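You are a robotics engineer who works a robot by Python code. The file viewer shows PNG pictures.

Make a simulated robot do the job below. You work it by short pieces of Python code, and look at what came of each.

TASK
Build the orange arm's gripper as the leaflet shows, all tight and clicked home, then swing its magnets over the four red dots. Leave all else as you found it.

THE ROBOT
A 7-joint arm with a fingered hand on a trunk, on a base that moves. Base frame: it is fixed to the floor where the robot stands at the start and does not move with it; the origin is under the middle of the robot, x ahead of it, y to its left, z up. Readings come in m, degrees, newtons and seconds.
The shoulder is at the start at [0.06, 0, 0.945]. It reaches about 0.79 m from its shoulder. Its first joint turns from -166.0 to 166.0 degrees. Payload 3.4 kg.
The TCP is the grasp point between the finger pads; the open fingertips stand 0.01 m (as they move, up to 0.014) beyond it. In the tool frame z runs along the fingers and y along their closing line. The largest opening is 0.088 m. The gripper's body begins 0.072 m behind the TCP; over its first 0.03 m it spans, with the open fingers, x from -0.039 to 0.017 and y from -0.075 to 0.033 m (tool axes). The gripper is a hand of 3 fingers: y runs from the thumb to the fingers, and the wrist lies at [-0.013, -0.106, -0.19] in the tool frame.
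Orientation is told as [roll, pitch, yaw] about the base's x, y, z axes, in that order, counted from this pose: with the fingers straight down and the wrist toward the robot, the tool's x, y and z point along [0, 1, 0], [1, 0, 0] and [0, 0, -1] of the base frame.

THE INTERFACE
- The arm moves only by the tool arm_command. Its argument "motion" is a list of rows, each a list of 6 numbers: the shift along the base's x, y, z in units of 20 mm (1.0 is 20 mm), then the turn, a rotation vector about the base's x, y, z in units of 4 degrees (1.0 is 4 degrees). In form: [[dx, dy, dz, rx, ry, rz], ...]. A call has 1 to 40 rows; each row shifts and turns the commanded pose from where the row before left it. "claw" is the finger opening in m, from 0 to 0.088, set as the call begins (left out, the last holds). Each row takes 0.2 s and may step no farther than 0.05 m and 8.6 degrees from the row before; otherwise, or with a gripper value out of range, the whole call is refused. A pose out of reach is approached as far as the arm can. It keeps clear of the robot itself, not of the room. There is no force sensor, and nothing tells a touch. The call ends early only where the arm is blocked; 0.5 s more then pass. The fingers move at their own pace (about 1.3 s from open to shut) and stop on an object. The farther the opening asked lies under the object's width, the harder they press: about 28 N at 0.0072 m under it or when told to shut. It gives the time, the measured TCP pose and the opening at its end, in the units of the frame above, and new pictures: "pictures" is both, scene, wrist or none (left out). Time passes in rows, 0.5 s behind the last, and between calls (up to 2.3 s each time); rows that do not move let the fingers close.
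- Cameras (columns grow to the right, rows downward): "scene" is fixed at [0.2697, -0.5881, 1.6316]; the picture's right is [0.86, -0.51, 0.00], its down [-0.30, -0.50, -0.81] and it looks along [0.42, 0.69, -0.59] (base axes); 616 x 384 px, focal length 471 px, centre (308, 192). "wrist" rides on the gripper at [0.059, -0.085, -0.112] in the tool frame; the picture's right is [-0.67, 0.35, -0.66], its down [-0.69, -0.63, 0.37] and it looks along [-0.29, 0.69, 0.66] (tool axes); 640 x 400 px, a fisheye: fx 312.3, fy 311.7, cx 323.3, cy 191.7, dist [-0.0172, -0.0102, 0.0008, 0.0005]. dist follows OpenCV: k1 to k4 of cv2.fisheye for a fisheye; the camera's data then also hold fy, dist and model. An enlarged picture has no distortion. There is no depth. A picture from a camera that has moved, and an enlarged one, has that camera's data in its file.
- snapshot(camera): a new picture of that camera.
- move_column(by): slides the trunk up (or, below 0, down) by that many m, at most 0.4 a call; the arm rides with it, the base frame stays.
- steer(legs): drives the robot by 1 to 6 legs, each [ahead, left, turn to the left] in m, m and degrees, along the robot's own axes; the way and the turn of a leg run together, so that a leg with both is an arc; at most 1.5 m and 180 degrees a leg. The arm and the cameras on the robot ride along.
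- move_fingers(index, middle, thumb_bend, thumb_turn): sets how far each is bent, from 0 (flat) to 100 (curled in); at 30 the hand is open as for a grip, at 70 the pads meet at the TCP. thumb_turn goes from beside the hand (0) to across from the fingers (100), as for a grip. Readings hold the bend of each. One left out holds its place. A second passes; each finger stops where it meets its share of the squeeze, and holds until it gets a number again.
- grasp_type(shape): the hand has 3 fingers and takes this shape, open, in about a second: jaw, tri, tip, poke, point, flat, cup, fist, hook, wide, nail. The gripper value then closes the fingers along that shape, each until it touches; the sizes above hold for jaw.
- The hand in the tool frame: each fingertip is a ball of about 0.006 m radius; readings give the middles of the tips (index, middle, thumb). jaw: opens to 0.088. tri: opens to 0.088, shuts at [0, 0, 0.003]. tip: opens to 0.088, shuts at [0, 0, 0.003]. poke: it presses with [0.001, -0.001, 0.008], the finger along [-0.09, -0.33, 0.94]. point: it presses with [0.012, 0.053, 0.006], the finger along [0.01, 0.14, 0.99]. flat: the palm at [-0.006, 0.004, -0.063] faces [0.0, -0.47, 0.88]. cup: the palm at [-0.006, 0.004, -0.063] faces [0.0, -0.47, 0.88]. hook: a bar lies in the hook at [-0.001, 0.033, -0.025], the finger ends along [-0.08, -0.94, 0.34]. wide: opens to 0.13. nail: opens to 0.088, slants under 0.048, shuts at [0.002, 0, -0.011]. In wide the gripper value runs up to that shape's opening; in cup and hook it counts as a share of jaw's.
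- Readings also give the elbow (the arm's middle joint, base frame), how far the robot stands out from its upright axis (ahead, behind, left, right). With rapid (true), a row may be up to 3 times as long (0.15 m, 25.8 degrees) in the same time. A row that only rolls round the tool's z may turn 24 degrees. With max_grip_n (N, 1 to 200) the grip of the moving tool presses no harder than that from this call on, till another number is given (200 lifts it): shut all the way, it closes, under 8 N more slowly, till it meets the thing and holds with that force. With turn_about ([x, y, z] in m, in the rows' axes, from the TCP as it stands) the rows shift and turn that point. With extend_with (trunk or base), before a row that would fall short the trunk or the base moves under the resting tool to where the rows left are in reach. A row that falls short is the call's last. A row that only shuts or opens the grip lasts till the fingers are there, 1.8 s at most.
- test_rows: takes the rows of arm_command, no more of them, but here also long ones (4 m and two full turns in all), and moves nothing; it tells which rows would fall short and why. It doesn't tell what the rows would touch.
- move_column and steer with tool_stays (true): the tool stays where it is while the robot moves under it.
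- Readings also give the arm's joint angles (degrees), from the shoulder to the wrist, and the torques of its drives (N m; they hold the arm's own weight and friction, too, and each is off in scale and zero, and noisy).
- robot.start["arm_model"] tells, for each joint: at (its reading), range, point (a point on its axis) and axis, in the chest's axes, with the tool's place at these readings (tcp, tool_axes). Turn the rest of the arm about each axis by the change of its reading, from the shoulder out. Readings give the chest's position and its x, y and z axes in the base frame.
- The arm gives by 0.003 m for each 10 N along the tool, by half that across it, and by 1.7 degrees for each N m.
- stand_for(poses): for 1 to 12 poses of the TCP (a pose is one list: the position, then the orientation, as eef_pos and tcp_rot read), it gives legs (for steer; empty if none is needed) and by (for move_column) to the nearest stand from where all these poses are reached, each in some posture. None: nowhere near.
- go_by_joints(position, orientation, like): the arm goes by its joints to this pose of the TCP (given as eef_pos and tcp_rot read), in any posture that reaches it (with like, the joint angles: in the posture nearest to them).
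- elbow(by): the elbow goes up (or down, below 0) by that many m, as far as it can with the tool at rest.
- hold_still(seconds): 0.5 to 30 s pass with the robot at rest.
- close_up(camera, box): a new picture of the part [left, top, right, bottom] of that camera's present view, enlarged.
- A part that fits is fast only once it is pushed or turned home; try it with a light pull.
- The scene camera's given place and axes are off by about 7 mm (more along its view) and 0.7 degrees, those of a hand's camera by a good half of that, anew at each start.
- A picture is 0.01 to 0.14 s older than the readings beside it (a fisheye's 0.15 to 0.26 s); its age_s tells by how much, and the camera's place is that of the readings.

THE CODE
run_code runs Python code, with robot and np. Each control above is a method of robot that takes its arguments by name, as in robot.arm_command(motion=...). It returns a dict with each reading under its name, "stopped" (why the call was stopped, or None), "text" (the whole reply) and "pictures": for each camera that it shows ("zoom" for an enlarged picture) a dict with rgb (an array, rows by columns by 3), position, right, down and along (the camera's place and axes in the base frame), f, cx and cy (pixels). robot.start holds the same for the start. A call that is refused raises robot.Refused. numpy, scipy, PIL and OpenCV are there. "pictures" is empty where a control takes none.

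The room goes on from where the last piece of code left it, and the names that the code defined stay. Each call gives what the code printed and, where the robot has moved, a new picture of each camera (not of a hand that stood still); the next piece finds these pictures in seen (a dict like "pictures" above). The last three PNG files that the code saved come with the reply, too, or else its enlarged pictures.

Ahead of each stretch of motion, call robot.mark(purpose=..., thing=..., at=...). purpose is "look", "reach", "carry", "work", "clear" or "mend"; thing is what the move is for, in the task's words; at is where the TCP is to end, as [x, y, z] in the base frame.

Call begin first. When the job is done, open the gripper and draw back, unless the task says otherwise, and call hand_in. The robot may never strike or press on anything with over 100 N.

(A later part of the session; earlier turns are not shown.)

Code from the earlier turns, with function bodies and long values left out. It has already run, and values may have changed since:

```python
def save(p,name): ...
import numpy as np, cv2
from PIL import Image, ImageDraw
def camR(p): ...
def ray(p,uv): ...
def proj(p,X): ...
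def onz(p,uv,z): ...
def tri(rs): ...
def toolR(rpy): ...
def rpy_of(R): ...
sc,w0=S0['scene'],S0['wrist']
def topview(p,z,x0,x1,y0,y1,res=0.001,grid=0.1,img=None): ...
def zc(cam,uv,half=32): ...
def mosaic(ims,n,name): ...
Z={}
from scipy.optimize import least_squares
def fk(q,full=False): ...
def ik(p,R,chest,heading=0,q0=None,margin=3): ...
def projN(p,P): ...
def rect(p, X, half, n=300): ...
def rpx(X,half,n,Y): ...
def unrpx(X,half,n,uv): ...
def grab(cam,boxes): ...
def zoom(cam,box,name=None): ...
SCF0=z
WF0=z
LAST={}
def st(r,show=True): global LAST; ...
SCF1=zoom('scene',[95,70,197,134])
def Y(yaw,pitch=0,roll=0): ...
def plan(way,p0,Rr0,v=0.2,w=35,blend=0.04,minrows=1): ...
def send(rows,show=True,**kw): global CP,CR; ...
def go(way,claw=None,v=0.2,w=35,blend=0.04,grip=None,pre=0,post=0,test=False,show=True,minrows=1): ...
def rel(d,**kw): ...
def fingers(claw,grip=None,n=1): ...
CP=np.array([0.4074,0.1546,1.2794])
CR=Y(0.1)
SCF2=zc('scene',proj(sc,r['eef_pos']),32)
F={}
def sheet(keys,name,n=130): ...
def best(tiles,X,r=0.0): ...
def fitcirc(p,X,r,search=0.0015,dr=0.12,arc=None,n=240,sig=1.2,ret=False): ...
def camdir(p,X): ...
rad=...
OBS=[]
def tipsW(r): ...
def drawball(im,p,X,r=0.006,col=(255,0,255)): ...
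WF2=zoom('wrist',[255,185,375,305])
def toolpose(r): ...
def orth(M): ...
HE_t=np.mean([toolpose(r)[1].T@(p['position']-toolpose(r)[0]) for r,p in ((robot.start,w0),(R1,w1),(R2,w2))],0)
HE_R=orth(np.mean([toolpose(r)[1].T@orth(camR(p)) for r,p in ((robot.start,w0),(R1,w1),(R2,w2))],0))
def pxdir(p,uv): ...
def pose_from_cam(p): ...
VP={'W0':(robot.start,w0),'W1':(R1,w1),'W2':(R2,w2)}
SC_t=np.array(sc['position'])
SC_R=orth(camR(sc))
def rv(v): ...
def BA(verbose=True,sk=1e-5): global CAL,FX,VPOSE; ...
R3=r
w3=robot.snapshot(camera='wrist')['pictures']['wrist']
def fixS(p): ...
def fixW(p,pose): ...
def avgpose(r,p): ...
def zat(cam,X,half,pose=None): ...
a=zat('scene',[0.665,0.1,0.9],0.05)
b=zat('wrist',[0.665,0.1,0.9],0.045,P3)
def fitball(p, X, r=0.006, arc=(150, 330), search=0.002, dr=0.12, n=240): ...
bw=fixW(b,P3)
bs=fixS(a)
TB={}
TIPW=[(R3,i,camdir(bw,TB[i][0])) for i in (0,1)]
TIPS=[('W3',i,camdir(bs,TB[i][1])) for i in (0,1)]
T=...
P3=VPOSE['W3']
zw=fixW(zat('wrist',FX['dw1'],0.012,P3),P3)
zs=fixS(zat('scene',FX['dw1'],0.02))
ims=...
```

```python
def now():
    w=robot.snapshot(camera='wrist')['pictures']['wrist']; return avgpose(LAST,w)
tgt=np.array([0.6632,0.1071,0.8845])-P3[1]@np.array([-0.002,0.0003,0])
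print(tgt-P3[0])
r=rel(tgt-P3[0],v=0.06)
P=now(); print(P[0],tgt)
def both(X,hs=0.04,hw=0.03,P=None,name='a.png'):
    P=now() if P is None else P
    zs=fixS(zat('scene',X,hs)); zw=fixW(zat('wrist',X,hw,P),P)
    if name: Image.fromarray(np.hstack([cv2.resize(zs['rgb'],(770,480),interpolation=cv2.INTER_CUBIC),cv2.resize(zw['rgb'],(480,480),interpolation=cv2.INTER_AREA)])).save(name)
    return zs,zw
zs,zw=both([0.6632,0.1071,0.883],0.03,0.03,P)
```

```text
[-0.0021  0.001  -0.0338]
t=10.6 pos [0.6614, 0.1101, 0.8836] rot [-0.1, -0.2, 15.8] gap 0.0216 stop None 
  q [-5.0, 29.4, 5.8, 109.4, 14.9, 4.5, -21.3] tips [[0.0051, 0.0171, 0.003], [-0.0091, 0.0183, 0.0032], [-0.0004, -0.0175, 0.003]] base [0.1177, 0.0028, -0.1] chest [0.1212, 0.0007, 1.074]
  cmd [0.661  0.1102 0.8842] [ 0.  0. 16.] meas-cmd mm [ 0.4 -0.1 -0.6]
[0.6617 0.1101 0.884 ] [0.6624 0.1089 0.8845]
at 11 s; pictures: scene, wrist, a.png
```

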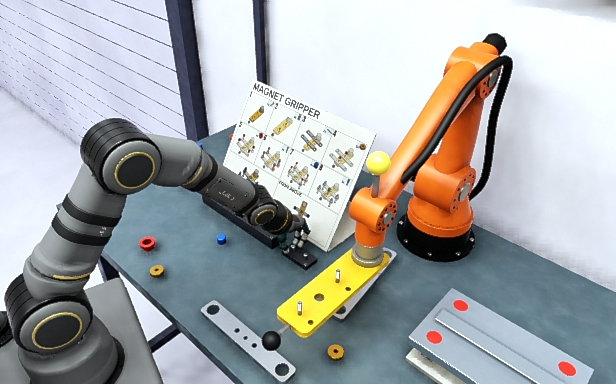

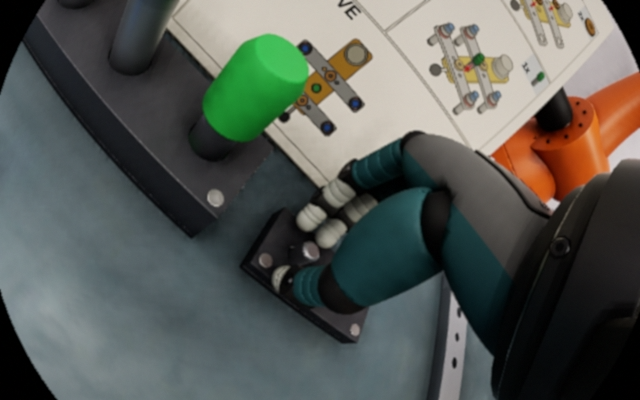

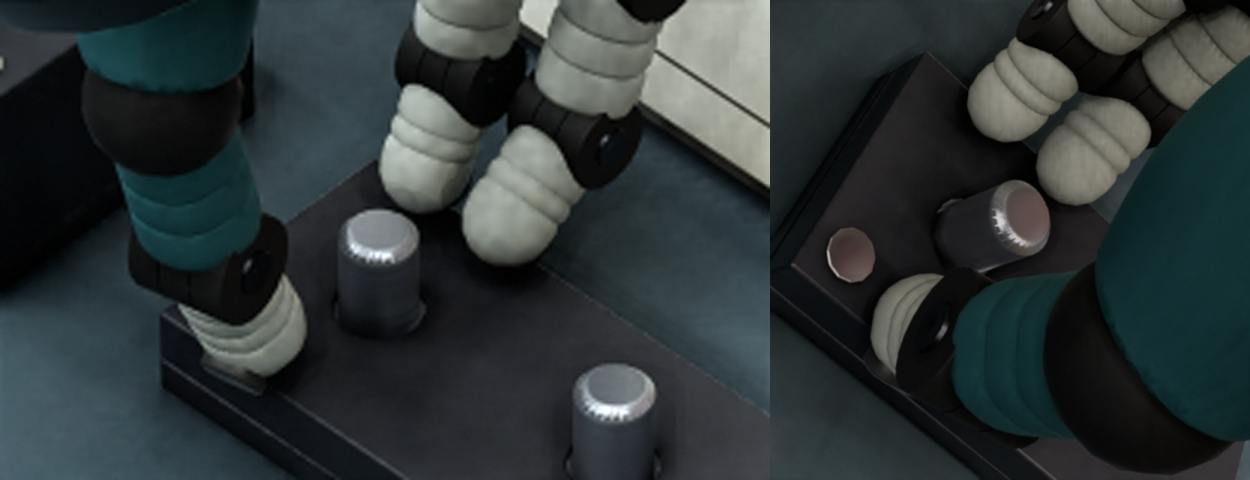

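```python
def intool(P,X): return P[1].T@(np.array(X)-P[0])
def locate(P,feats,zs=None,tips=(0,1),show=None,search=0.002):
    # refine the tool's position from known circles in the wrist view and finger balls in the scene view
    A=np.eye(3)/0.0008**2; bb=np.zeros(3); ims=[]
    for X,r_,*o in feats:
        z=fixW(zat('wrist',X,max(r_*2.2,0.012),P),P)
        C,rr,im=fitcirc(z,X,r_,search,dr=0.04,arc=o[0] if o else None); ims.append(im)
        d=C-z['position']; d/=np.linalg.norm(d); M=(np.eye(3)-np.outer(d,d))/0.00015**2
        A+=M; bb+=M@(np.array(X)-C)
    if zs is not None:
        T=P[0]+np.array(LAST['fingertips'])@P[1].T
        for i in tips:
            C,rr,im=fitball(zs,T[i],r=0.0058,arc=[(170,330),(160,320)][i],search=0.002,dr=0.03); ims.append(im)
            d=C-zs['position']; d/=np.linalg.norm(d); M=(np.eye(3)-np.outer(d,d))/0.0005**2
            A+=M; bb+=M@(C-T[i]); print(' tip',i,((C-T[i])*1000).round(1))
    dx=np.linalg.solve(A,bb); print(' locate dx mm',(dx*1000).round(2))
    if show: mosaic(ims,min(len(ims),5),show)
    return (P[0]+dx,P[1])
DW1=np.array([0.6632,0.1071,0.8855])
P=locate(P,[(FX['hsL'],.0034),(FX['hsR'],.0034),(FX['rsR'],.0034),(DW1,.00377)],zs,show='b.png')
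print(P[0],intool(P,DW1)*1000)
```

```text
tip 0 [-0.2 -0.7 -0.8]
 tip 1 [-0.8 -0.7 -1. ]
 locate dx mm [-0.31 -0.83 -0.79]
[0.6614 0.1092 0.8832] [-2.5592  1.1513 -2.2844]
at 11 s; pictures: b.png
```

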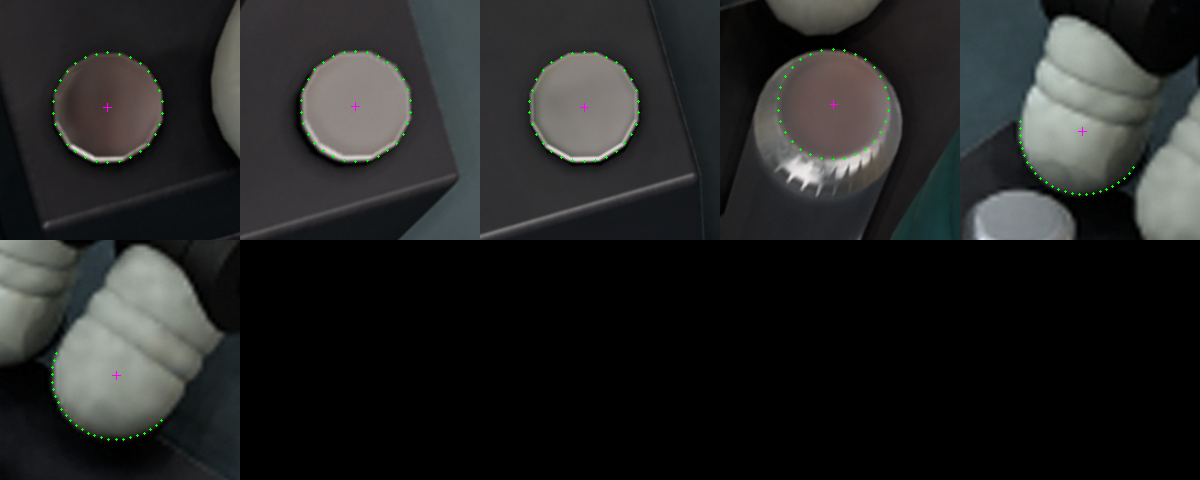

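```python
r=fingers(0.0,grip=14)
print(r['bend'],r['joint torques'])
P=now()
zs,zw=both(DW1,0.025,0.025,P)
```

```text
t=12.1 pos [0.66, 0.1098, 0.8836] rot [-0.1, -0.2, 15.8] gap 0.0 stop None 
  q [-4.9, 29.3, 5.9, 109.6, 14.9, 4.4, -21.3] tips [[0.0055, 0.0019, 0.002], [-0.0102, 0.0087, 0.0041], [0.0012, -0.004, 0.0023]] base [0.1177, 0.0028, -0.1] chest [0.121, 0.0008, 1.074]
  cmd [0.661  0.1102 0.8842] [ 0.  0. 16.] meas-cmd mm [-1.  -0.4 -0.6]
[72.0, 67.0, 70.0, 100.0] [0.47, -9.5, 0.11, -4.46, 0.03, -0.65, -0.02]
at 12 s; pictures: scene, wrist, a.png
```

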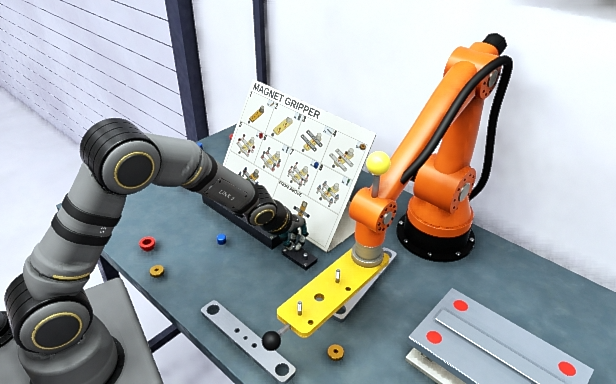

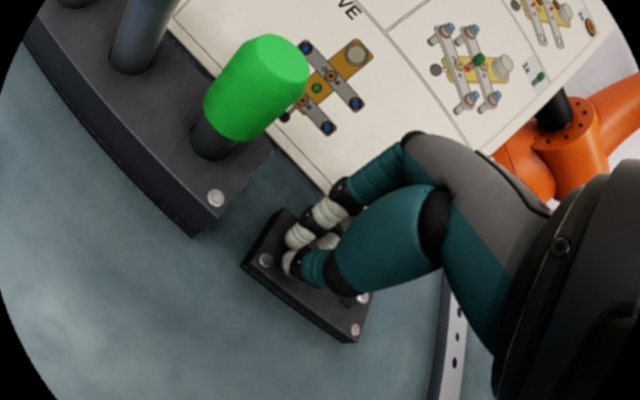

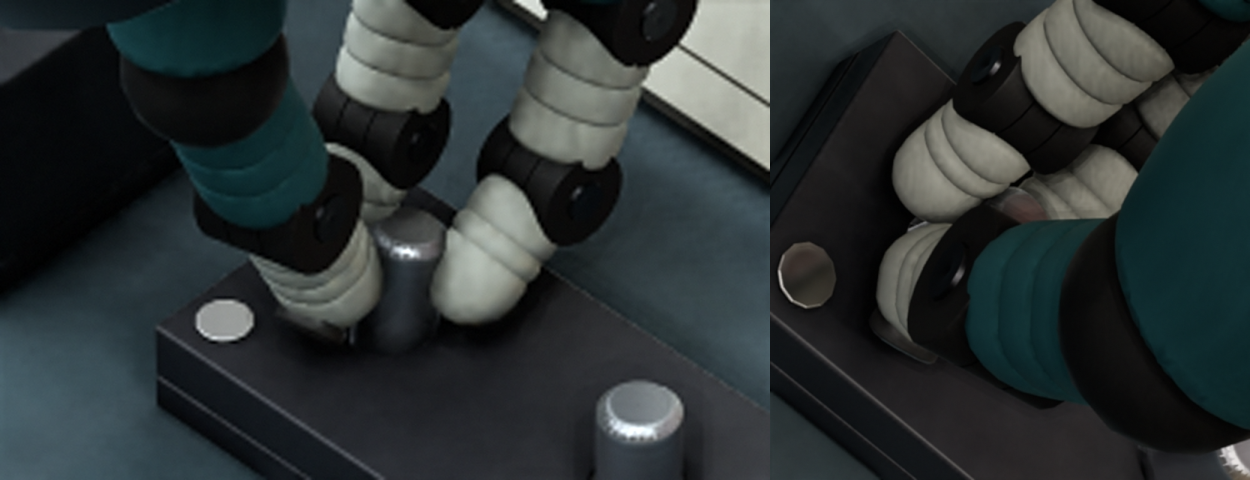

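```python
P=locate(P,[(FX['hsL'],.0034),(FX['hsR'],.0034),(FX['rsR'],.0034)])
print(P[0])
zs=fixS(zat('scene',DW1,0.02)); zw=fixW(zat('wrist',DW1,0.018,P),P)
T=P[0]+np.array(LAST['fingertips'])@P[1].T
def drawcirc(im,p,X,r,col=(0,255,0),n=48,ax=None):
    th=np.linspace(0,2*np.pi,n)[:,None]
    a,b=(np.array([1.,0,0]),np.array([0,1.,0])) if ax is None else (np.cross(ax,[0,1,0])/np.linalg.norm(np.cross(ax,[0,1,0])),None)
    if b is None: b=np.cross(ax,a)
    for uv in projN(p,np.array(X)+r*(np.cos(th)*a+np.sin(th)*b)): cv2.circle(im,(int(round(uv[0])),int(round(uv[1]))),1,col,-1)
for p,nm in ((zs,'a.png'),(zw,'b.png')):
    im=(255*(p['rgb']/255.)**0.6).astype('u1').copy()
    for X in T: drawball(im,p,X)
    drawcirc(im,p,DW1,0.0038); drawcirc(im,p,DW1-[0,0,0.0125],0.0053)
    Image.fromarray(im).save(nm)
print(intool(P,DW1))
```

```text
locate dx mm [-0.07 -0.29 -1.2 ]
[0.6613 0.1093 0.8831]
[-0.0026  0.0013 -0.0024]
at 12 s; pictures: a.png, b.png
```

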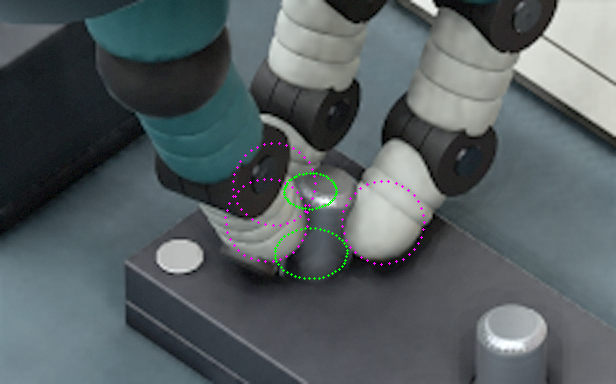

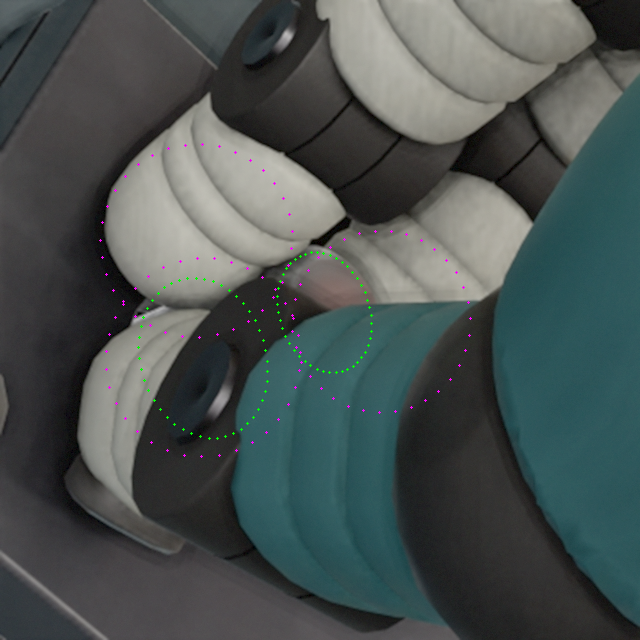

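```python
robot.mark(purpose='mend',thing='first dowel',at=(CP+CR@np.array([-0.0014,0,-0.0006])).tolist())
r=go([CP+CR@np.array([-0.0014,0,-0.0006])],claw=0.016,pre=2,post=1)
P=locate(now(),[(FX['hsL'],.0034),(FX['hsR'],.0034),(FX['rsR'],.0034)])
zs=fixS(zat('scene',DW1,0.02)); zw=fixW(zat('wrist',DW1,0.018,P),P)
Cw,r1,i1=fitcirc(zw,DW1,0.00377,0.002,dr=.03); Cs,r2,i2=fitcirc(zs,DW1,0.00377,0.002,dr=.03)
print(Cw,Cs,intool(P,Cw)*1000,intool(P,DW1)*1000)
def over(zs,zw,P,circs=(),name='a.png',tips=True):
    T=P[0]+np.array(LAST['fingertips'])@P[1].T; o=[]
    for p in (zs,zw):
        im=(255*(p['rgb']/255.)**0.7).astype('u1').copy()
        if tips:
            for X in T: drawball(im,p,X)
        for X,rr,*c in circs: drawcirc(im,p,X,rr,*c)
        o.append(im)
    Image.fromarray(np.hstack([cv2.resize(o[0],(770,480),interpolation=cv2.INTER_CUBIC),cv2.resize(o[1],(480,480),interpolation=cv2.INTER_AREA)])).save(name)
over(zs,zw,P,[(DW1,.0038)])
```

```text
t=14.2 pos [0.6616, 0.1087, 0.8836] rot [-0.1, -0.2, 15.8] gap 0.0156 stop None 
  q [-4.5, 29.3, 6.2, 109.6, 14.9, 4.4, -21.5] tips [[0.0051, 0.0134, 0.004], [-0.0098, 0.0136, 0.003], [0.0002, -0.0143, 0.0015]] base [0.1177, 0.0028, -0.1] chest [0.1212, 0.0007, 1.074]
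  cmd [0.6614 0.1089 0.8848] [ 0.  0. 16.] meas-cmd mm [ 0.2 -0.2 -1.2]
 locate dx mm [-0.99 -0.27 -0.14]
[0.6629 0.1066 0.8855] [0.6628 0.107  0.8855] [-2.0321  1.1616 -1.7327] [-1.6462  1.6321 -1.7319]
at 14 s; pictures: scene, wrist, a.png
```

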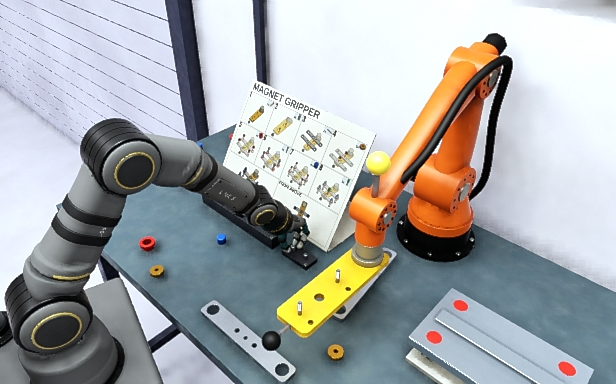

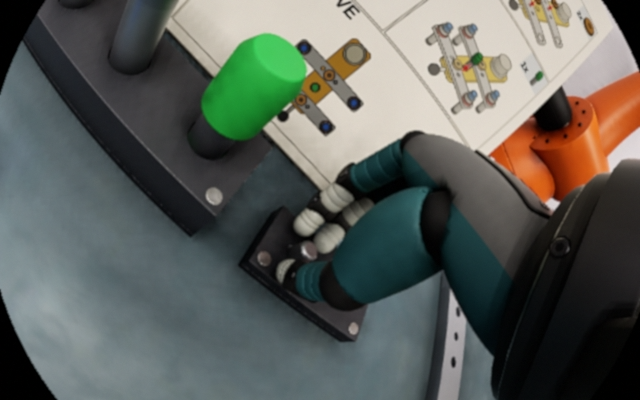

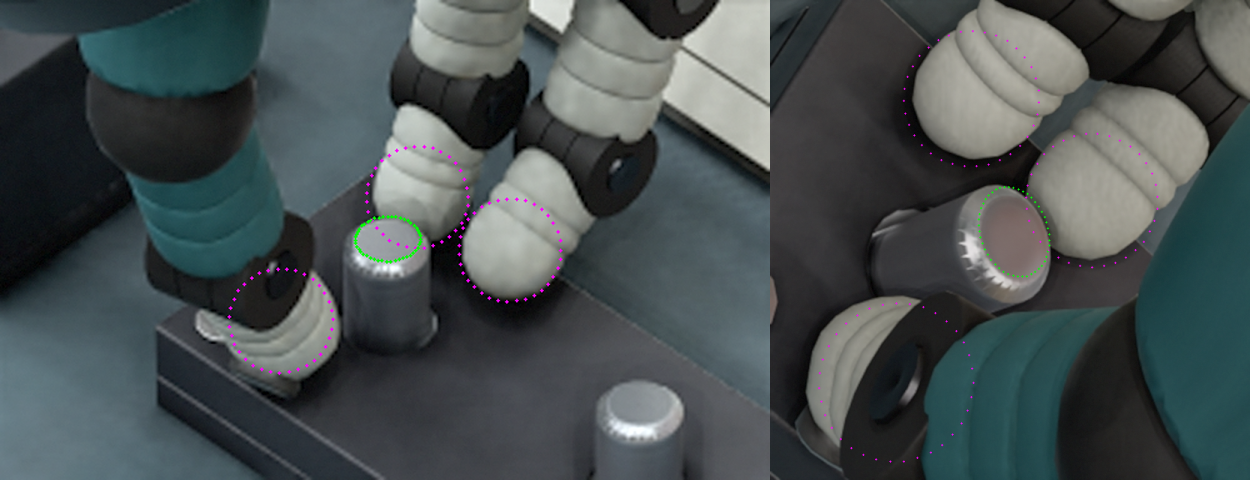

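```python
r=fingers(0.005,grip=6,n=2)
print(r['bend'])
P=locate(now(),[(FX['hsL'],.0034),(FX['hsR'],.0034),(FX['rsR'],.0034)])
zs=fixS(zat('scene',DW1,0.02)); zw=fixW(zat('wrist',DW1,0.018,P),P)
over(zs,zw,P,[(DW1,.0038)])
```

```text
t=15.6 pos [0.6617, 0.1085, 0.8835] rot [-0.1, -0.2, 15.8] gap 0.0062 stop None 
  q [-4.4, 29.4, 6.2, 109.5, 14.9, 4.4, -21.5] tips [[0.0048, 0.0064, 0.0026], [-0.009, 0.0074, 0.0025], [0.001, -0.0101, 0.0023]] base [0.1177, 0.0028, -0.1] chest [0.1212, 0.0007, 1.074]
  cmd [0.6614 0.1089 0.8848] [ 0.  0. 16.] meas-cmd mm [ 0.3 -0.4 -1.3]
[70.0, 68.0, 66.0, 100.0]
 locate dx mm [-0.93 -0.67 -0.41]
at 16 s; pictures: scene, wrist, a.png
```

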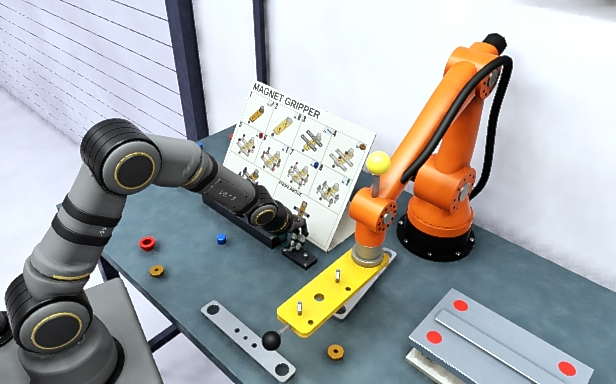

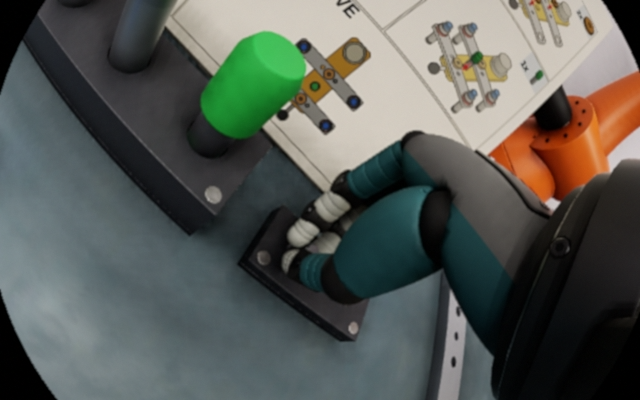

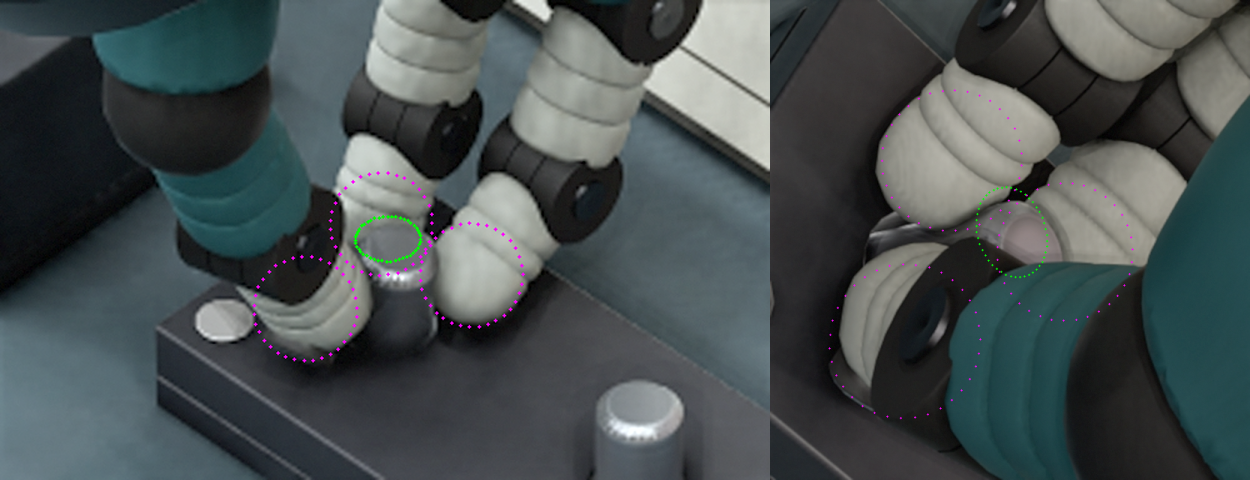

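```python
robot.mark(purpose='carry',thing='first dowel',at=[0.633,-0.146,1.02])
r=go([CP+[0,-0.0008,0.012],CP+[0,-0.001,0.035]],v=0.05)
P=locate(now(),[(FX['hsL'],.0034),(FX['hsR'],.0034),(FX['rsR'],.0034)])
X=P[0]+P[1]@np.array([-0.002,0,0.008])
zs=fixS(zat('scene',X,0.022)); zw=fixW(zat('wrist',X,0.018,P),P)
over(zs,zw,P,[],tips=False)
```

```text
t=17.2 pos [0.6611, 0.1073, 0.9188] rot [-0.1, -0.2, 15.8] gap 0.006 stop None 
  q [-6.6, 24.2, 3.5, 109.2, 14.3, 9.9, -19.8] tips [[0.005, 0.0045, 0.0019], [-0.009, 0.0074, 0.0025], [0.0002, -0.0086, 0.002]] base [0.1177, 0.0028, -0.1] chest [0.1212, 0.0007, 1.074]
  cmd [0.6614 0.1079 0.9198] [ 0.  0. 16.] meas-cmd mm [-0.3 -0.6 -1. ]
 locate dx mm [-0.54 -0.11 -2.35]
at 17 s; pictures: scene, wrist, a.png
```

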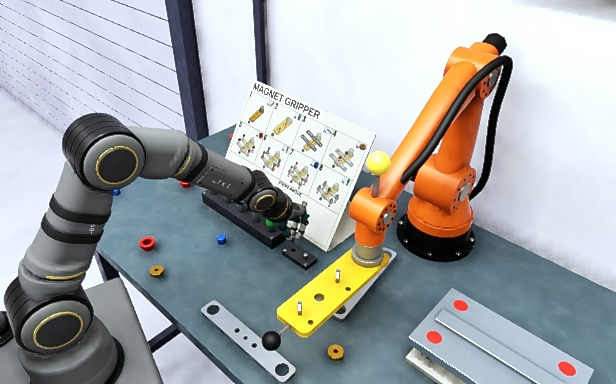

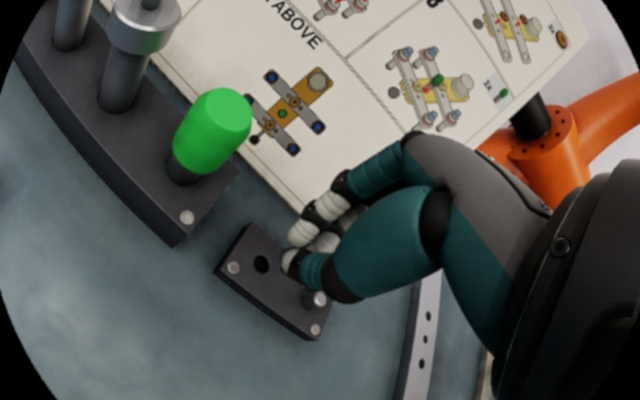

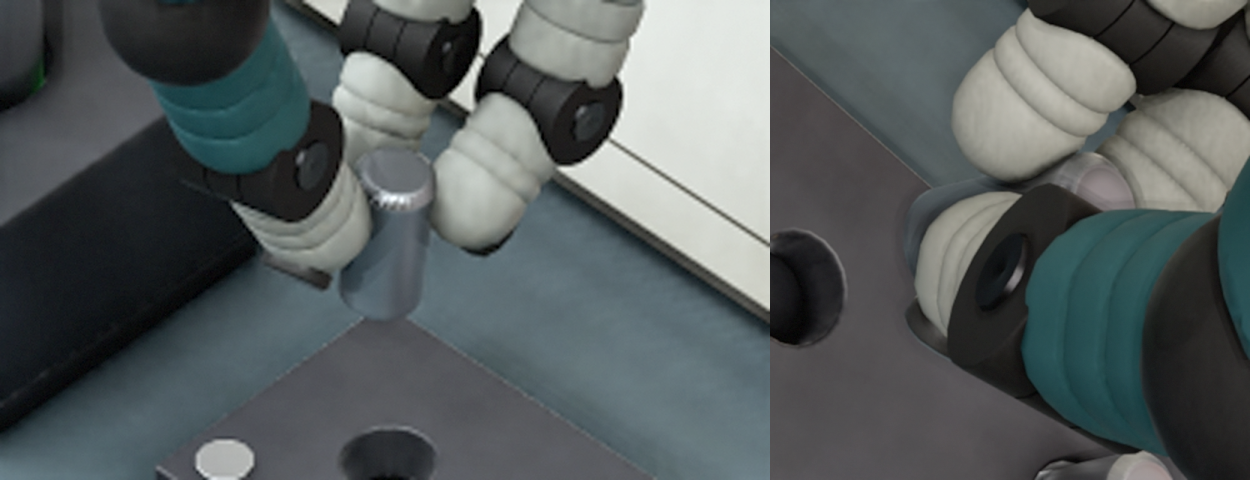

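```python
P=locate(now(),[(FX['hsL'],.0034),(FX['hsR'],.0034),(FX['rsR'],.0034)],zs=fixS(zat('scene',X,0.03)),show='c.png')
zw=fixW(zat('wrist',X,0.015,P),P)
def big(p,k=2,gam=0.7):
    return cv2.resize((255*(p['rgb']/255.)**gam).astype('u1'),None,fx=k,fy=k,interpolation=cv2.INTER_CUBIC)
Image.fromarray(big(zs)).save('a.png'); Image.fromarray(big(zw,1.5)).save('b.png')
print(P[0])
```

```text
tip 0 [ 1.3 -2.1 -1.3]
 tip 1 [ 0.2 -0.7 -0.6]
 locate dx mm [-0.33 -0.17 -2.53]
[0.661  0.1068 0.9165]
at 17 s; pictures: c.png, a.png, b.png
```

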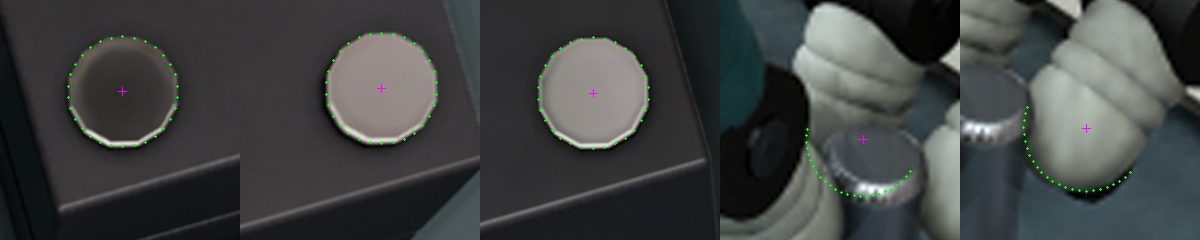

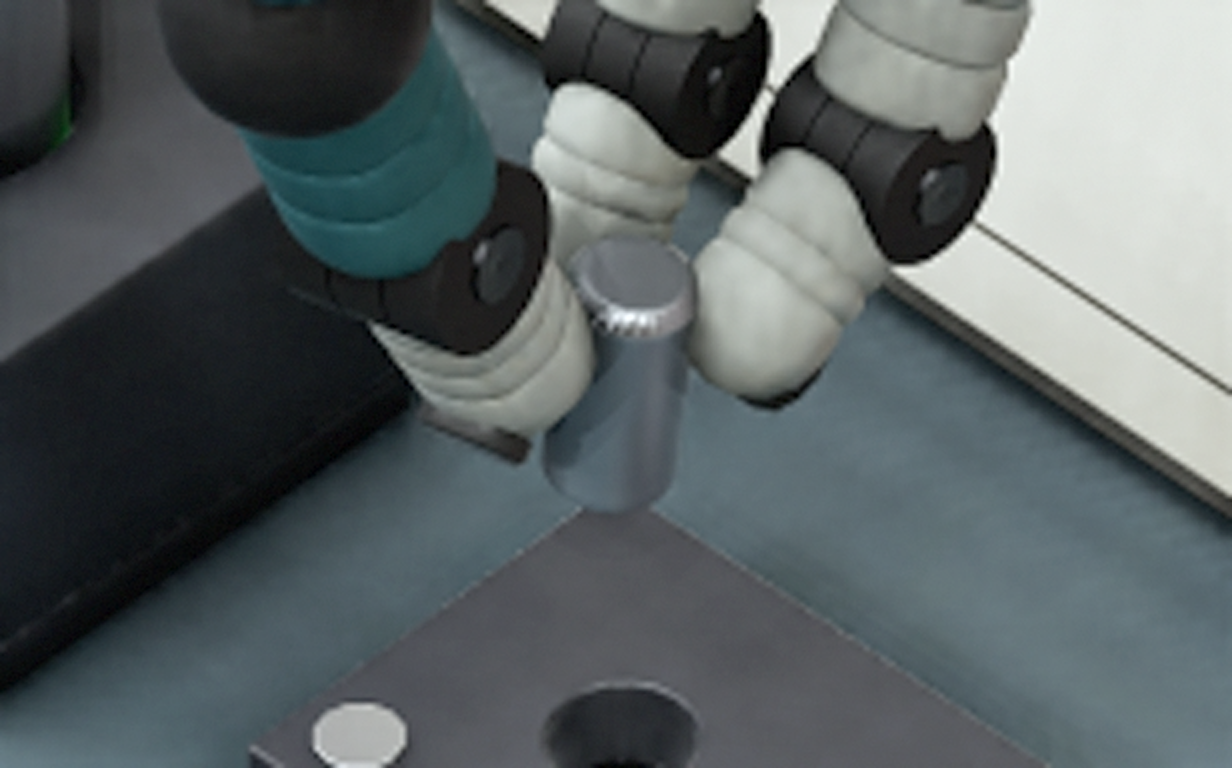

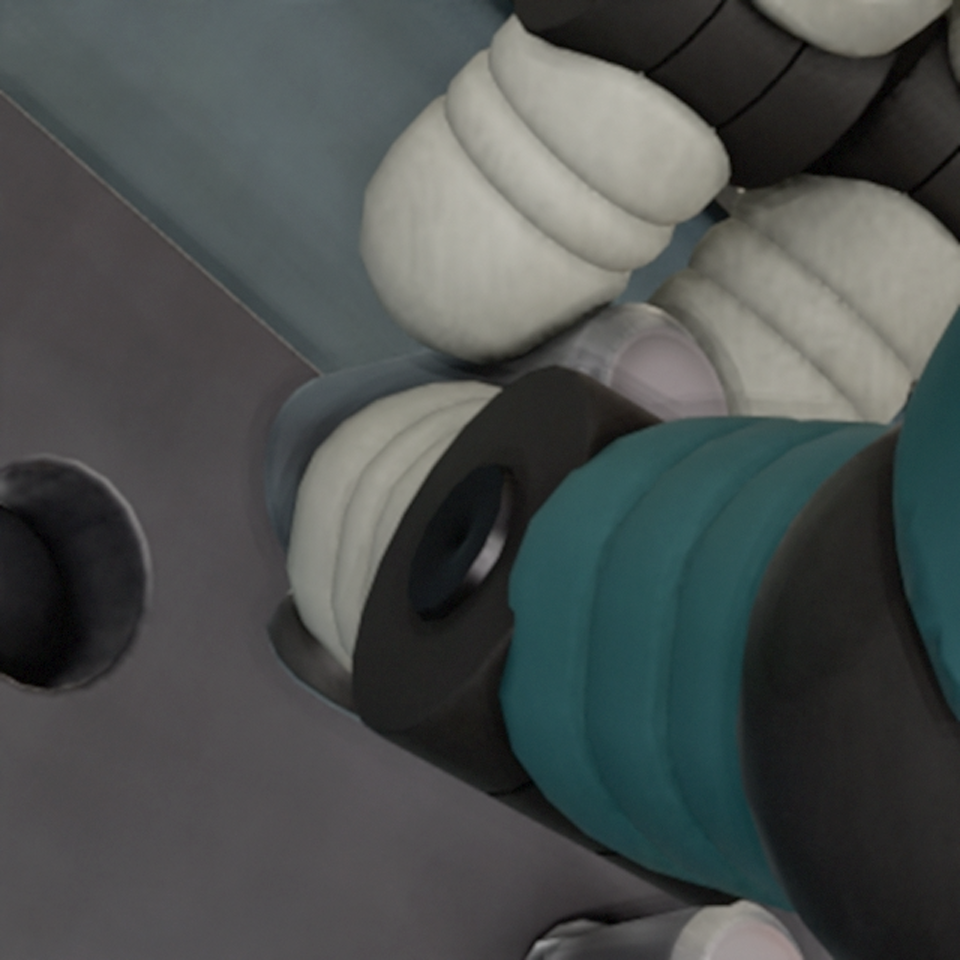

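```python
r=st(robot.hold_still(seconds=0.5))
P=locate(now(),[(FX['hsL'],.0034),(FX['hsR'],.0034),(FX['rsR'],.0034)],zs=fixS(zat('scene',X,0.03)),tips=(1,))
print(P[0])
```

```text
t=17.7 pos [0.6612, 0.1073, 0.9188] rot [-0.1, -0.2, 15.8] gap 0.006 stop None 
  q [-6.6, 24.2, 3.5, 109.2, 14.3, 9.9, -19.8] tips [[0.005, 0.0045, 0.0019], [-0.009, 0.0074, 0.0025], [0.0002, -0.0086, 0.002]] base [0.1177, 0.0028, -0.1] chest [0.1212, 0.0007, 1.074]
 tip 1 [-0.1 -0.7 -0.7]
 locate dx mm [-0.13 -0.33 -0.47]
[0.6613 0.1066 0.9186]
at 18 s; pictures: scene, wrist, 228_zoom.png, 229_zoom.png, 230_zoom.png
```

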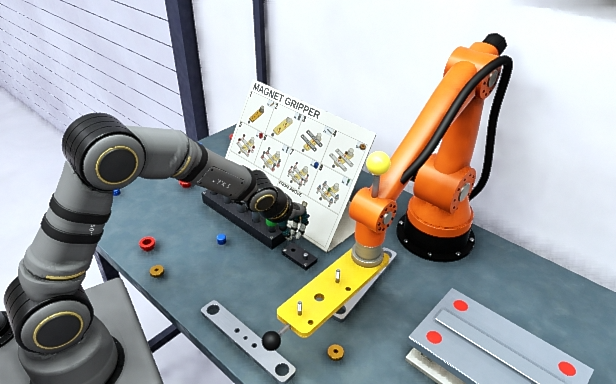

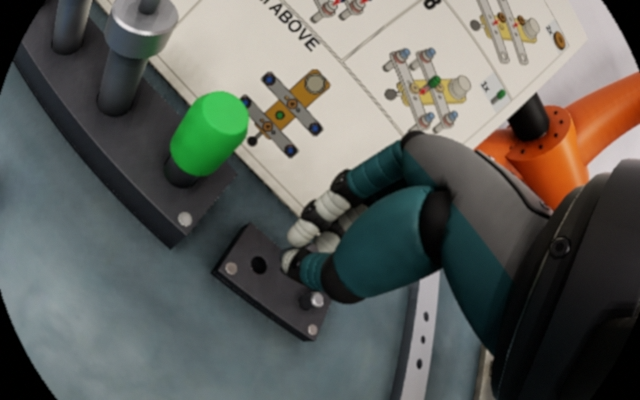

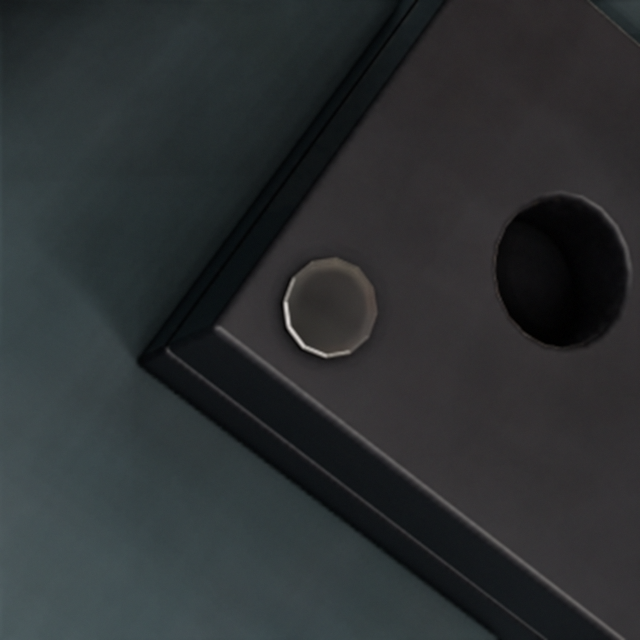

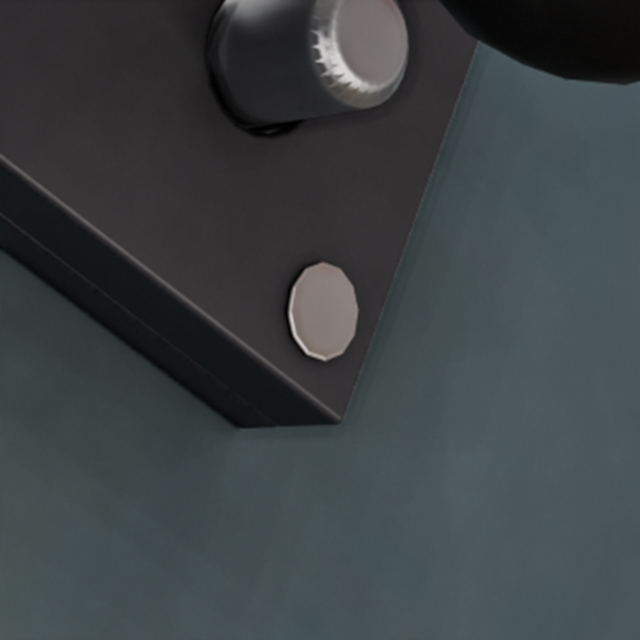

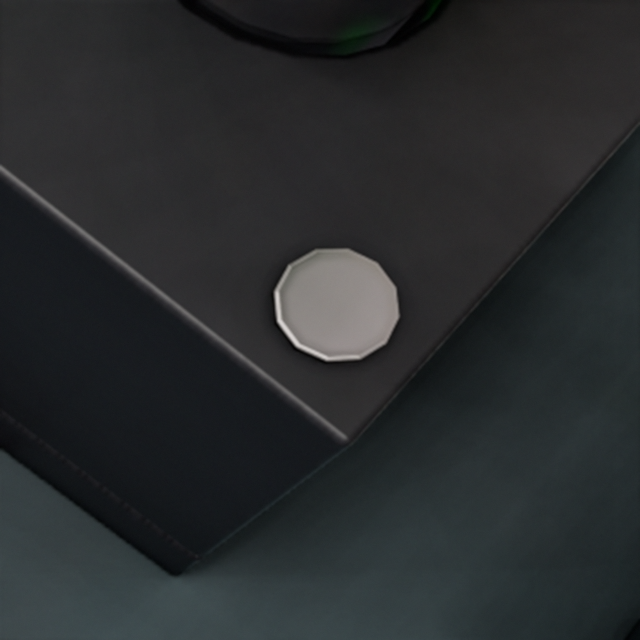

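```python
LOOSE={'W1':0.001,'W2':0.002,'W3':0.002}
import inspect
def BA(verbose=True,sk=1e-5):
    global CAL,VPOSE,FX
    fk_=sorted(set(o[0] for o in OBS)); vk_=list(VP)
    x0=np.r_[np.zeros(13),np.zeros(6*len(vk_)),np.concatenate([FX[k] if k in FX else F[k][0] for k in fk_])]
    pc={k:pose_from_cam(VP[k][1]) for k in vk_}; pe={k:toolpose(VP[k][0]) for k in vk_}
    def un(x):
        S=(SC_t+x[:3],SC_R@rv(x[3:6])); H=(HE_t+x[6:9],HE_R@rv(x[9:12]))
        V={k:(pc[k][0]+x[13+6*i:16+6*i],rv(x[16+6*i:19+6*i])@pc[k][1]) for i,k in enumerate(vk_)}
        X=dict(zip(fk_,x[13+6*len(vk_):].reshape(-1,3))); return S,H,V,X
    def e(c,d,s):
        L=np.linalg.norm(c); return (c-d*L)/s
    def f(x,lab=False):
        S,H,V,X=un(x); o=[x[:3]/0.007,x[3:6]/0.01,x[6:9]/0.004,x[9:12]/0.006,x[12:13]/sk]; L=[]
        for k in vk_:
            for t,Rr in (pc[k],pe[k]):
                M=V[k][1]@Rr.T; o+=[(V[k][0]-t)/LOOSE.get(k,0.0005),np.array([M[2,1],M[0,2],M[1,0]])/(0.003 if k in LOOSE else 0.0015)]
        for k,v,d,*_ in OBS:
            s=0.0004 if k[:2] in('dw',) else 0.00015
            if v=='S': c=S[1].T@(X[k]-S[0])
            else: c=H[1].T@(V[v][1].T@(X[k]-V[v][0])-H[0])
            o.append(e(c,d,s)); L.append((k,v,np.linalg.norm(o[-1])*s*1000))
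        for r,i,d in TIPW: o.append(e(H[1].T@(np.array(r['fingertips'][i])-H[0]),d,0.0006)); L.append(('tipw',i,np.linalg.norm(o[-1])*.6))
        for v,i,d in TIPS:
            s=0.001 if v in LOOSE else 0.0006
            o.append(e(S[1].T@(V[v][0]+V[v][1]@np.array(VP[v][0]['fingertips'][i])-S[0]),d,s)); L.append(('tips'+v,i,np.linalg.norm(o[-1])*s*1000))
        return L if lab else np.concatenate(o)
    s=least_squares(f,x0,x_scale=0.001,loss='soft_l1',f_scale=2)
    S,H,VPOSE,FX=un(s.x); CAL=(S,H)
    sd=np.sqrt(np.diag(np.linalg.inv(s.jac.T@s.jac)))
    if verbose:
        print('cost %.1f'%s.cost,'scene dt',s.x[:3]*1000,'dr',np.degrees(s.x[3:6]),'\nhe dt',s.x[6:9]*1000,'dr',np.degrees(s.x[9:12]),'sd',sd[6:9]*1000)
        print([(a,b,round(float(c),2)) for a,b,c in f(s.x,True) if c>0.35 and a[:3]!='tip'])
        for k in vk_: print(k,'vs readings',((VPOSE[k][0]-(pc[k][0]+pe[k][0])/2)*1000).round(1),end='; ')
        print(); print({k:FX[k].round(4).tolist() for k in fk_})
def addview(name,keys,show=None,search=0.002,tips=()):
    w=robot.snapshot(camera='wrist')['pictures']['wrist']; VP[name]=(LAST,w); P=avgpose(LAST,w); ims=[]
    for k in keys:
        X=FX[k] if k in FX else F[k][0]
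        z=fixW(zat('wrist',X,max(0.014,rad[k]*2),P),P)
        C,rr,im=fitcirc(z,X,rad[k],search=search,dr=0.06); OBS.append((k,name,camdir(z,C),rr)); cv2.putText(im,'%s %.2f'%(k,rr*1000),(2,16),0,0.6,(255,0,255),2); ims.append(im)
    if tips:
        z=fixS(zat('scene',P[0],0.03)); T=P[0]+np.array(LAST['fingertips'])@P[1].T
        for i in tips:
            C,rr,im=fitball(z,T[i],r=0.0058,arc=[(170,330),(160,320)][i],search=0.002,dr=0.03); ims.append(im); TIPS.append((name,i,camdir(z,C)))
    if show: mosaic([cv2.resize(i,(160,160),interpolation=cv2.INTER_AREA) for i in ims],min(len(ims),7),show)
addview('W4',['hsL','hsR','rsR'],tips=(1,))
BA()
P=VPOSE['W4']; X=P[0]+P[1]@np.array([-0.002,0,0.008])
zs=fixS(zat('scene',X,0.022)); zw=fixW(zat('wrist',X,0.015,P),P)
def sdf_poly(pts,poly):
    d=np.full(len(pts),1e9); inside=np.ones(len(pts),bool)
    for a,b in zip(poly[:-1],poly[1:]):
        e=b-a; t=np.clip(((pts-a)@e)/(e@e),0,1); d=np.minimum(d,np.linalg.norm(pts-a-t[:,None]*e,axis=1))
        inside&=(e[0]*(pts[:,1]-a[1])-e[1]*(pts[:,0]-a[0]))>=0
    return np.where(inside,-d,d)
def fitrev(X0,prof,sil,circ,ax0=(0,0,1),tiltsd=20,xsd=0.01):
    # prof: (r,h) from bottom to top, h along the up axis from X. sil: [(pic,uv)], circ: [(pic,uv,r,h)]
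    poly=np.array([(0,prof[0][1])]+list(prof)+[(0,prof[-1][1])],float)
    RS=[ray(p,uv) for p,uv in sil]; RC=[ray(p,uv)+(r,h) for p,uv,r,h in circ]
    def f(x):
        X=X0+x[:3]; ax=np.array([x[3],x[4],1.]); ax/=np.linalg.norm(ax); o=[]
        for c,d in RS:
            s=(X+ax*poly[:,1].mean()-c)@d+np.linspace(-0.05,0.05,2001); q=c+s[:,None]*d-X; h=q@ax; r=np.linalg.norm(q-h[:,None]*ax,axis=1)
            o.append(sdf_poly(np.c_[r,h],poly).min())
        for c,d,r,h in RC:
            C=X+ax*h; q=c+d*((C-c)@ax)/(d@ax); o.append((np.linalg.norm(q-C)-r)*0.8)
        return np.r_[np.array(o)/0.0002,(x[3:5]-np.array(ax0[:2]))/np.radians(tiltsd),x[:3]/xsd]
    s=least_squares(f,np.r_[0,0,0,ax0[0],ax0[1]],x_scale=[.001]*3+[.05]*2,diff_step=None,loss='soft_l1')
    ax=np.array([s.x[3],s.x[4],1.]); ax/=np.linalg.norm(ax)
    print(' res mm',(s.fun[:-5]*0.2).round(2)); return X0+s.x[:3],ax
Image.fromarray(np.hstack([big(zs,2)[:,300:1000],cv2.resize(big(zw,1),(768,768),interpolation=cv2.INTER_CUBIC)])).save('a.png')
```

```text
cost 25.2 scene dt [-2.0343 -7.0401 11.4095] dr [-0.7316  0.5977 -0.3982] 
he dt [-2.3891  2.9389 -3.0041] dr [-0.2117  0.103   0.0748] sd [0.3509 0.4151 0.435 ]
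[]
W0 vs readings [ 0.2 -0.  -0.1]; W1 vs readings [-1.1 -0.2  0.2]; W2 vs readings [-0.9  0.2 -1. ]; W3 vs readings [0.6 0.5 1.1]; W4 vs readings [ 0.1  0.1 -0. ]; 
{'b1L': [0.4352, 0.0392, 0.8724], 'b1R': [0.491, -0.1528, 0.8726], 'dw1': [0.6635, 0.1079, 0.885], 'dw2': [0.6746, 0.0695, 0.8851], 'hsL': [0.646, 0.1168, 0.8739], 'hsR': [0.6648, 0.0523, 0.8738], 'nutA': [0.369, 0.2047, 0.875], 'nutB': [0.5953, -0.1724, 0.875], 'ph': [0.5778, -0.1357, 1.0004], 'redA': [0.3757, 0.3006, 0.8797], 'redB': [0.5403, 0.4983, 0.8794], 'rsL': [0.5588, 0.3989, 0.8935], 'rsR': [0.6304, 0.1524, 0.8936]}
at 18 s; pictures: a.png
```

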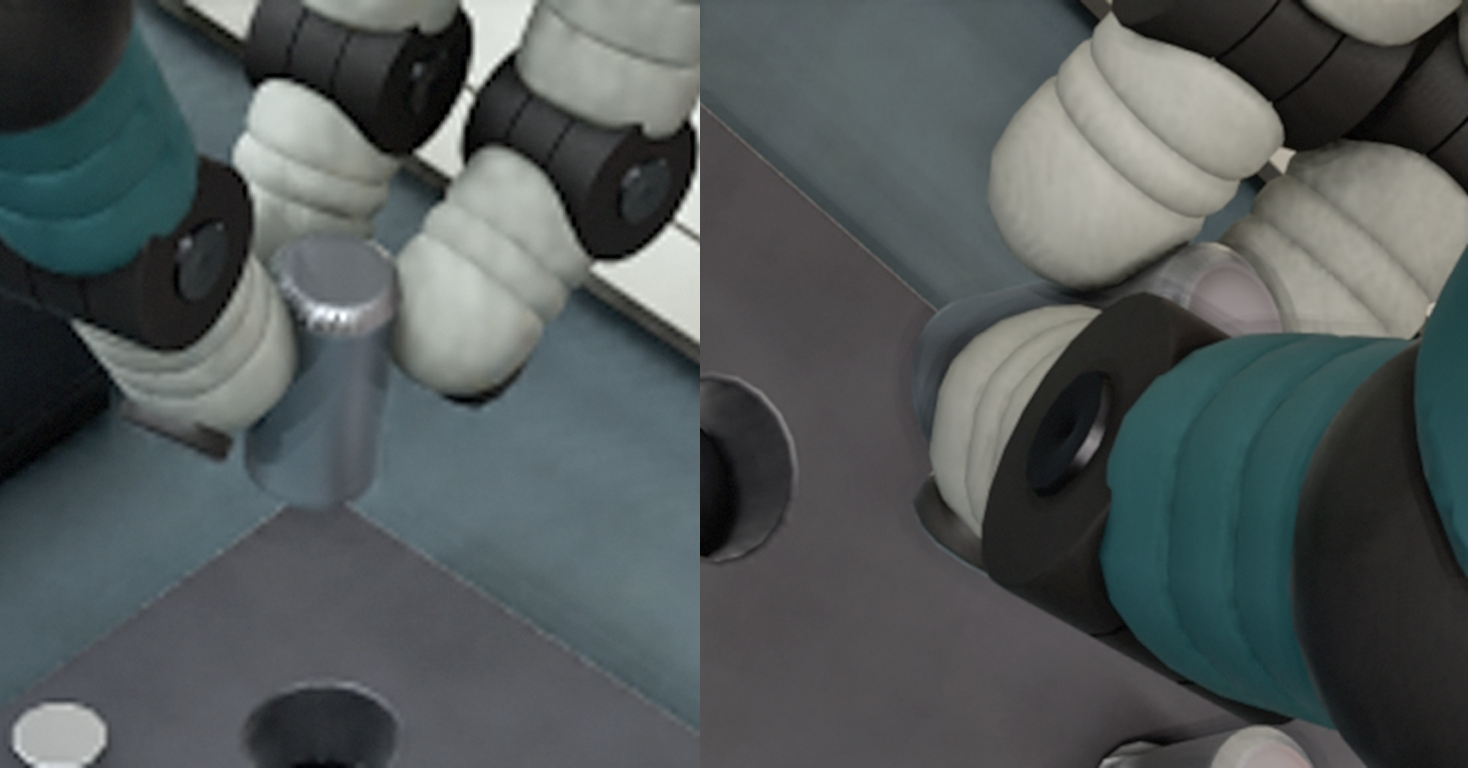

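```python
sp=lambda u,v:(zs,((u+300+0.5)/2-0.5,(v+0.5)/2-0.5))
wp=lambda u,v:(zw,((u-700+0.5)/1.2-0.5,(v+0.5)/1.2-0.5))
sil=[sp(245,445),sp(248,475),sp(270,496),sp(310,508),sp(350,501),sp(375,470),sp(381,420),sp(388,365),sp(396,290),sp(380,247),sp(330,233),sp(280,248),
     wp(911,380),wp(916,420),wp(921,335),wp(945,305),wp(990,291),wp(1040,280),wp(1140,262),wp(1200,241),wp(1245,260),wp(1276,300)]
circ=[sp(331,304)+(0.00377,0),sp(379,272)+(0.00377,0),sp(281,268)+(0.00377,0),wp(1190,300)+(0.00377,0),wp(1222,264)+(0.00377,0)]
for L in (0.020,0.022):
    prof=[(0.0038,-L),(0.005,-L+0.0012),(0.005,-0.0012),(0.0038,0)]
    Xt,ax=fitrev(P[0]+P[1]@np.array([-0.003,0,-0.002]),prof,sil,circ)
    print(L,Xt,ax,'tool top',intool(P,Xt)*1000,'bottom',intool(P,Xt-ax*L)*1000,'tilt',np.degrees(np.arccos(ax[2])))
Image.fromarray(np.zeros((8,8,3),'u1')).save('a.png')
```

```text
res mm [-0.5  -0.04  0.14  0.27  0.35  0.1  -0.05 -0.13 -0.31  0.3   0.08 -0.06  0.21  0.29  0.16  0.15  0.1   0.01 -0.37  0.02  0.21  0.44 -0.63 -0.32
 -0.06 -0.57 -0.14]
0.02 [0.6625 0.1042 0.9214] [ 0.051  -0.1223  0.9912] tool top [-2.9704  0.2153 -2.3512] bottom [-0.2858 -0.1509 17.4644] tilt 7.615171451047309
 res mm [-0.14 -0.05 -0.15 -0.17 -0.11 -0.3  -0.24 -0.07  0.05 -0.08 -0.58 -0.66 -0.11 -0.01 -0.11 -0.05 -0.01  0.01 -0.16  0.26 -0.21 -0.19 -0.11 -0.02
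 -0.39  0.05  0.09]
0.022 [0.6619 0.104  0.9226] [-0.0042 -0.1268  0.9919] tool top [-3.0647 -0.4372 -3.5894] bottom [-0.348   0.355  18.2278] tilt 7.289756603540527
at 18 s; pictures: a.png
```

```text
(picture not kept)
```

```python
DB=np.array([-0.0003,0.0001,0.0179]); DT=np.array([-0.0030,-0.0001,-0.0030])
ZP=FX['ph'][2]
S_=fixS(sc); ims=[]
for k,uv,r_ in (('h1',(310.5,322),.0053),('h2',(348,288.7),.0053),('ph',(319,297),.0093)):
    X=onz(S_,uv,ZP); z=fixS(zat('scene',X,0.025)); C,rr,im=fitcirc(z,X,r_,0.002); ims.append(im); print(k,C,rr); rad[k]=rr
    if k!='ph': F[k]=(C,rr); FX[k]=C; OBS.append((k,'S',camdir(z,C),rr))
for k,p,uv,uv2 in (('s1',Z['pl1'],(276.5,143),(276.5,215.5)),('s2',Z['pl2'],(268,131),(263.5,202))):
    p=fixS(p); B=onz(p,uv2,ZP); o,d=ray(p,uv); Xs,res=tri([(o,d),(B,np.array([0,0,1.]))]); print(k,B,Xs,res)
    C,rr,im=fitcirc(p,Xs,0.003,0.001); ims.append(im); print(C,rr); F[k]=(C,rr); rad[k]=rr
mosaic(ims,5,'a.png')
d=FX['h2']-FX['h1']; print(np.linalg.norm(d),np.degrees(np.arctan2(d[1],d[0])))
def upright(R,ax_tool):
    a=R@ax_tool; a/=np.linalg.norm(a); c=np.cross(a,[0,0,1.]); s=np.linalg.norm(c)
    return rv(c/max(s,1e-9)*np.arcsin(s))@R
Rd=upright(Y(16),DT-DB); print(rpy_of(Rd))
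tg=FX['h2']+[0,0,0.02]-Rd@DB
way=[CP+[-0.02,0.0,0.08],(np.array([0.60,0.02,1.075]),Rd),(np.array([0.612,-0.11,1.075]),Rd),(tg,Rd)]
go(way,test=True)
```

```text
h1 [ 0.5369 -0.1737  1.0004] 0.005279260196353487
h2 [ 0.6328 -0.1459  1.0004] 0.005289072379192167
ph [ 0.5779 -0.1359  1.0004] 0.00936295511200416
s1 [ 0.53   -0.1496  1.0004] [ 0.53   -0.1495  1.0313] [2.044717186103593e-05, 2.0447171861141372e-05]
[ 0.53   -0.1495  1.0313] 0.0029375755557701864
s2 [ 0.6262 -0.1217  1.0004] [ 0.6261 -0.1217  1.0311] [8.606581142946188e-05, 8.606581142971407e-05]
[ 0.626  -0.1215  1.0311] 0.0029231695212297527
0.0998536242481008 16.17862350554385
[-7.3611  0.5437 15.965 ]
12 every row is in reach
fingertips at the last pose, as now bent (base frame): [[0.636, -0.139, 1.035], [0.643, -0.151, 1.036], [0.625, -0.146, 1.035]]
at 18 s; pictures: scene, wrist, a.png
```

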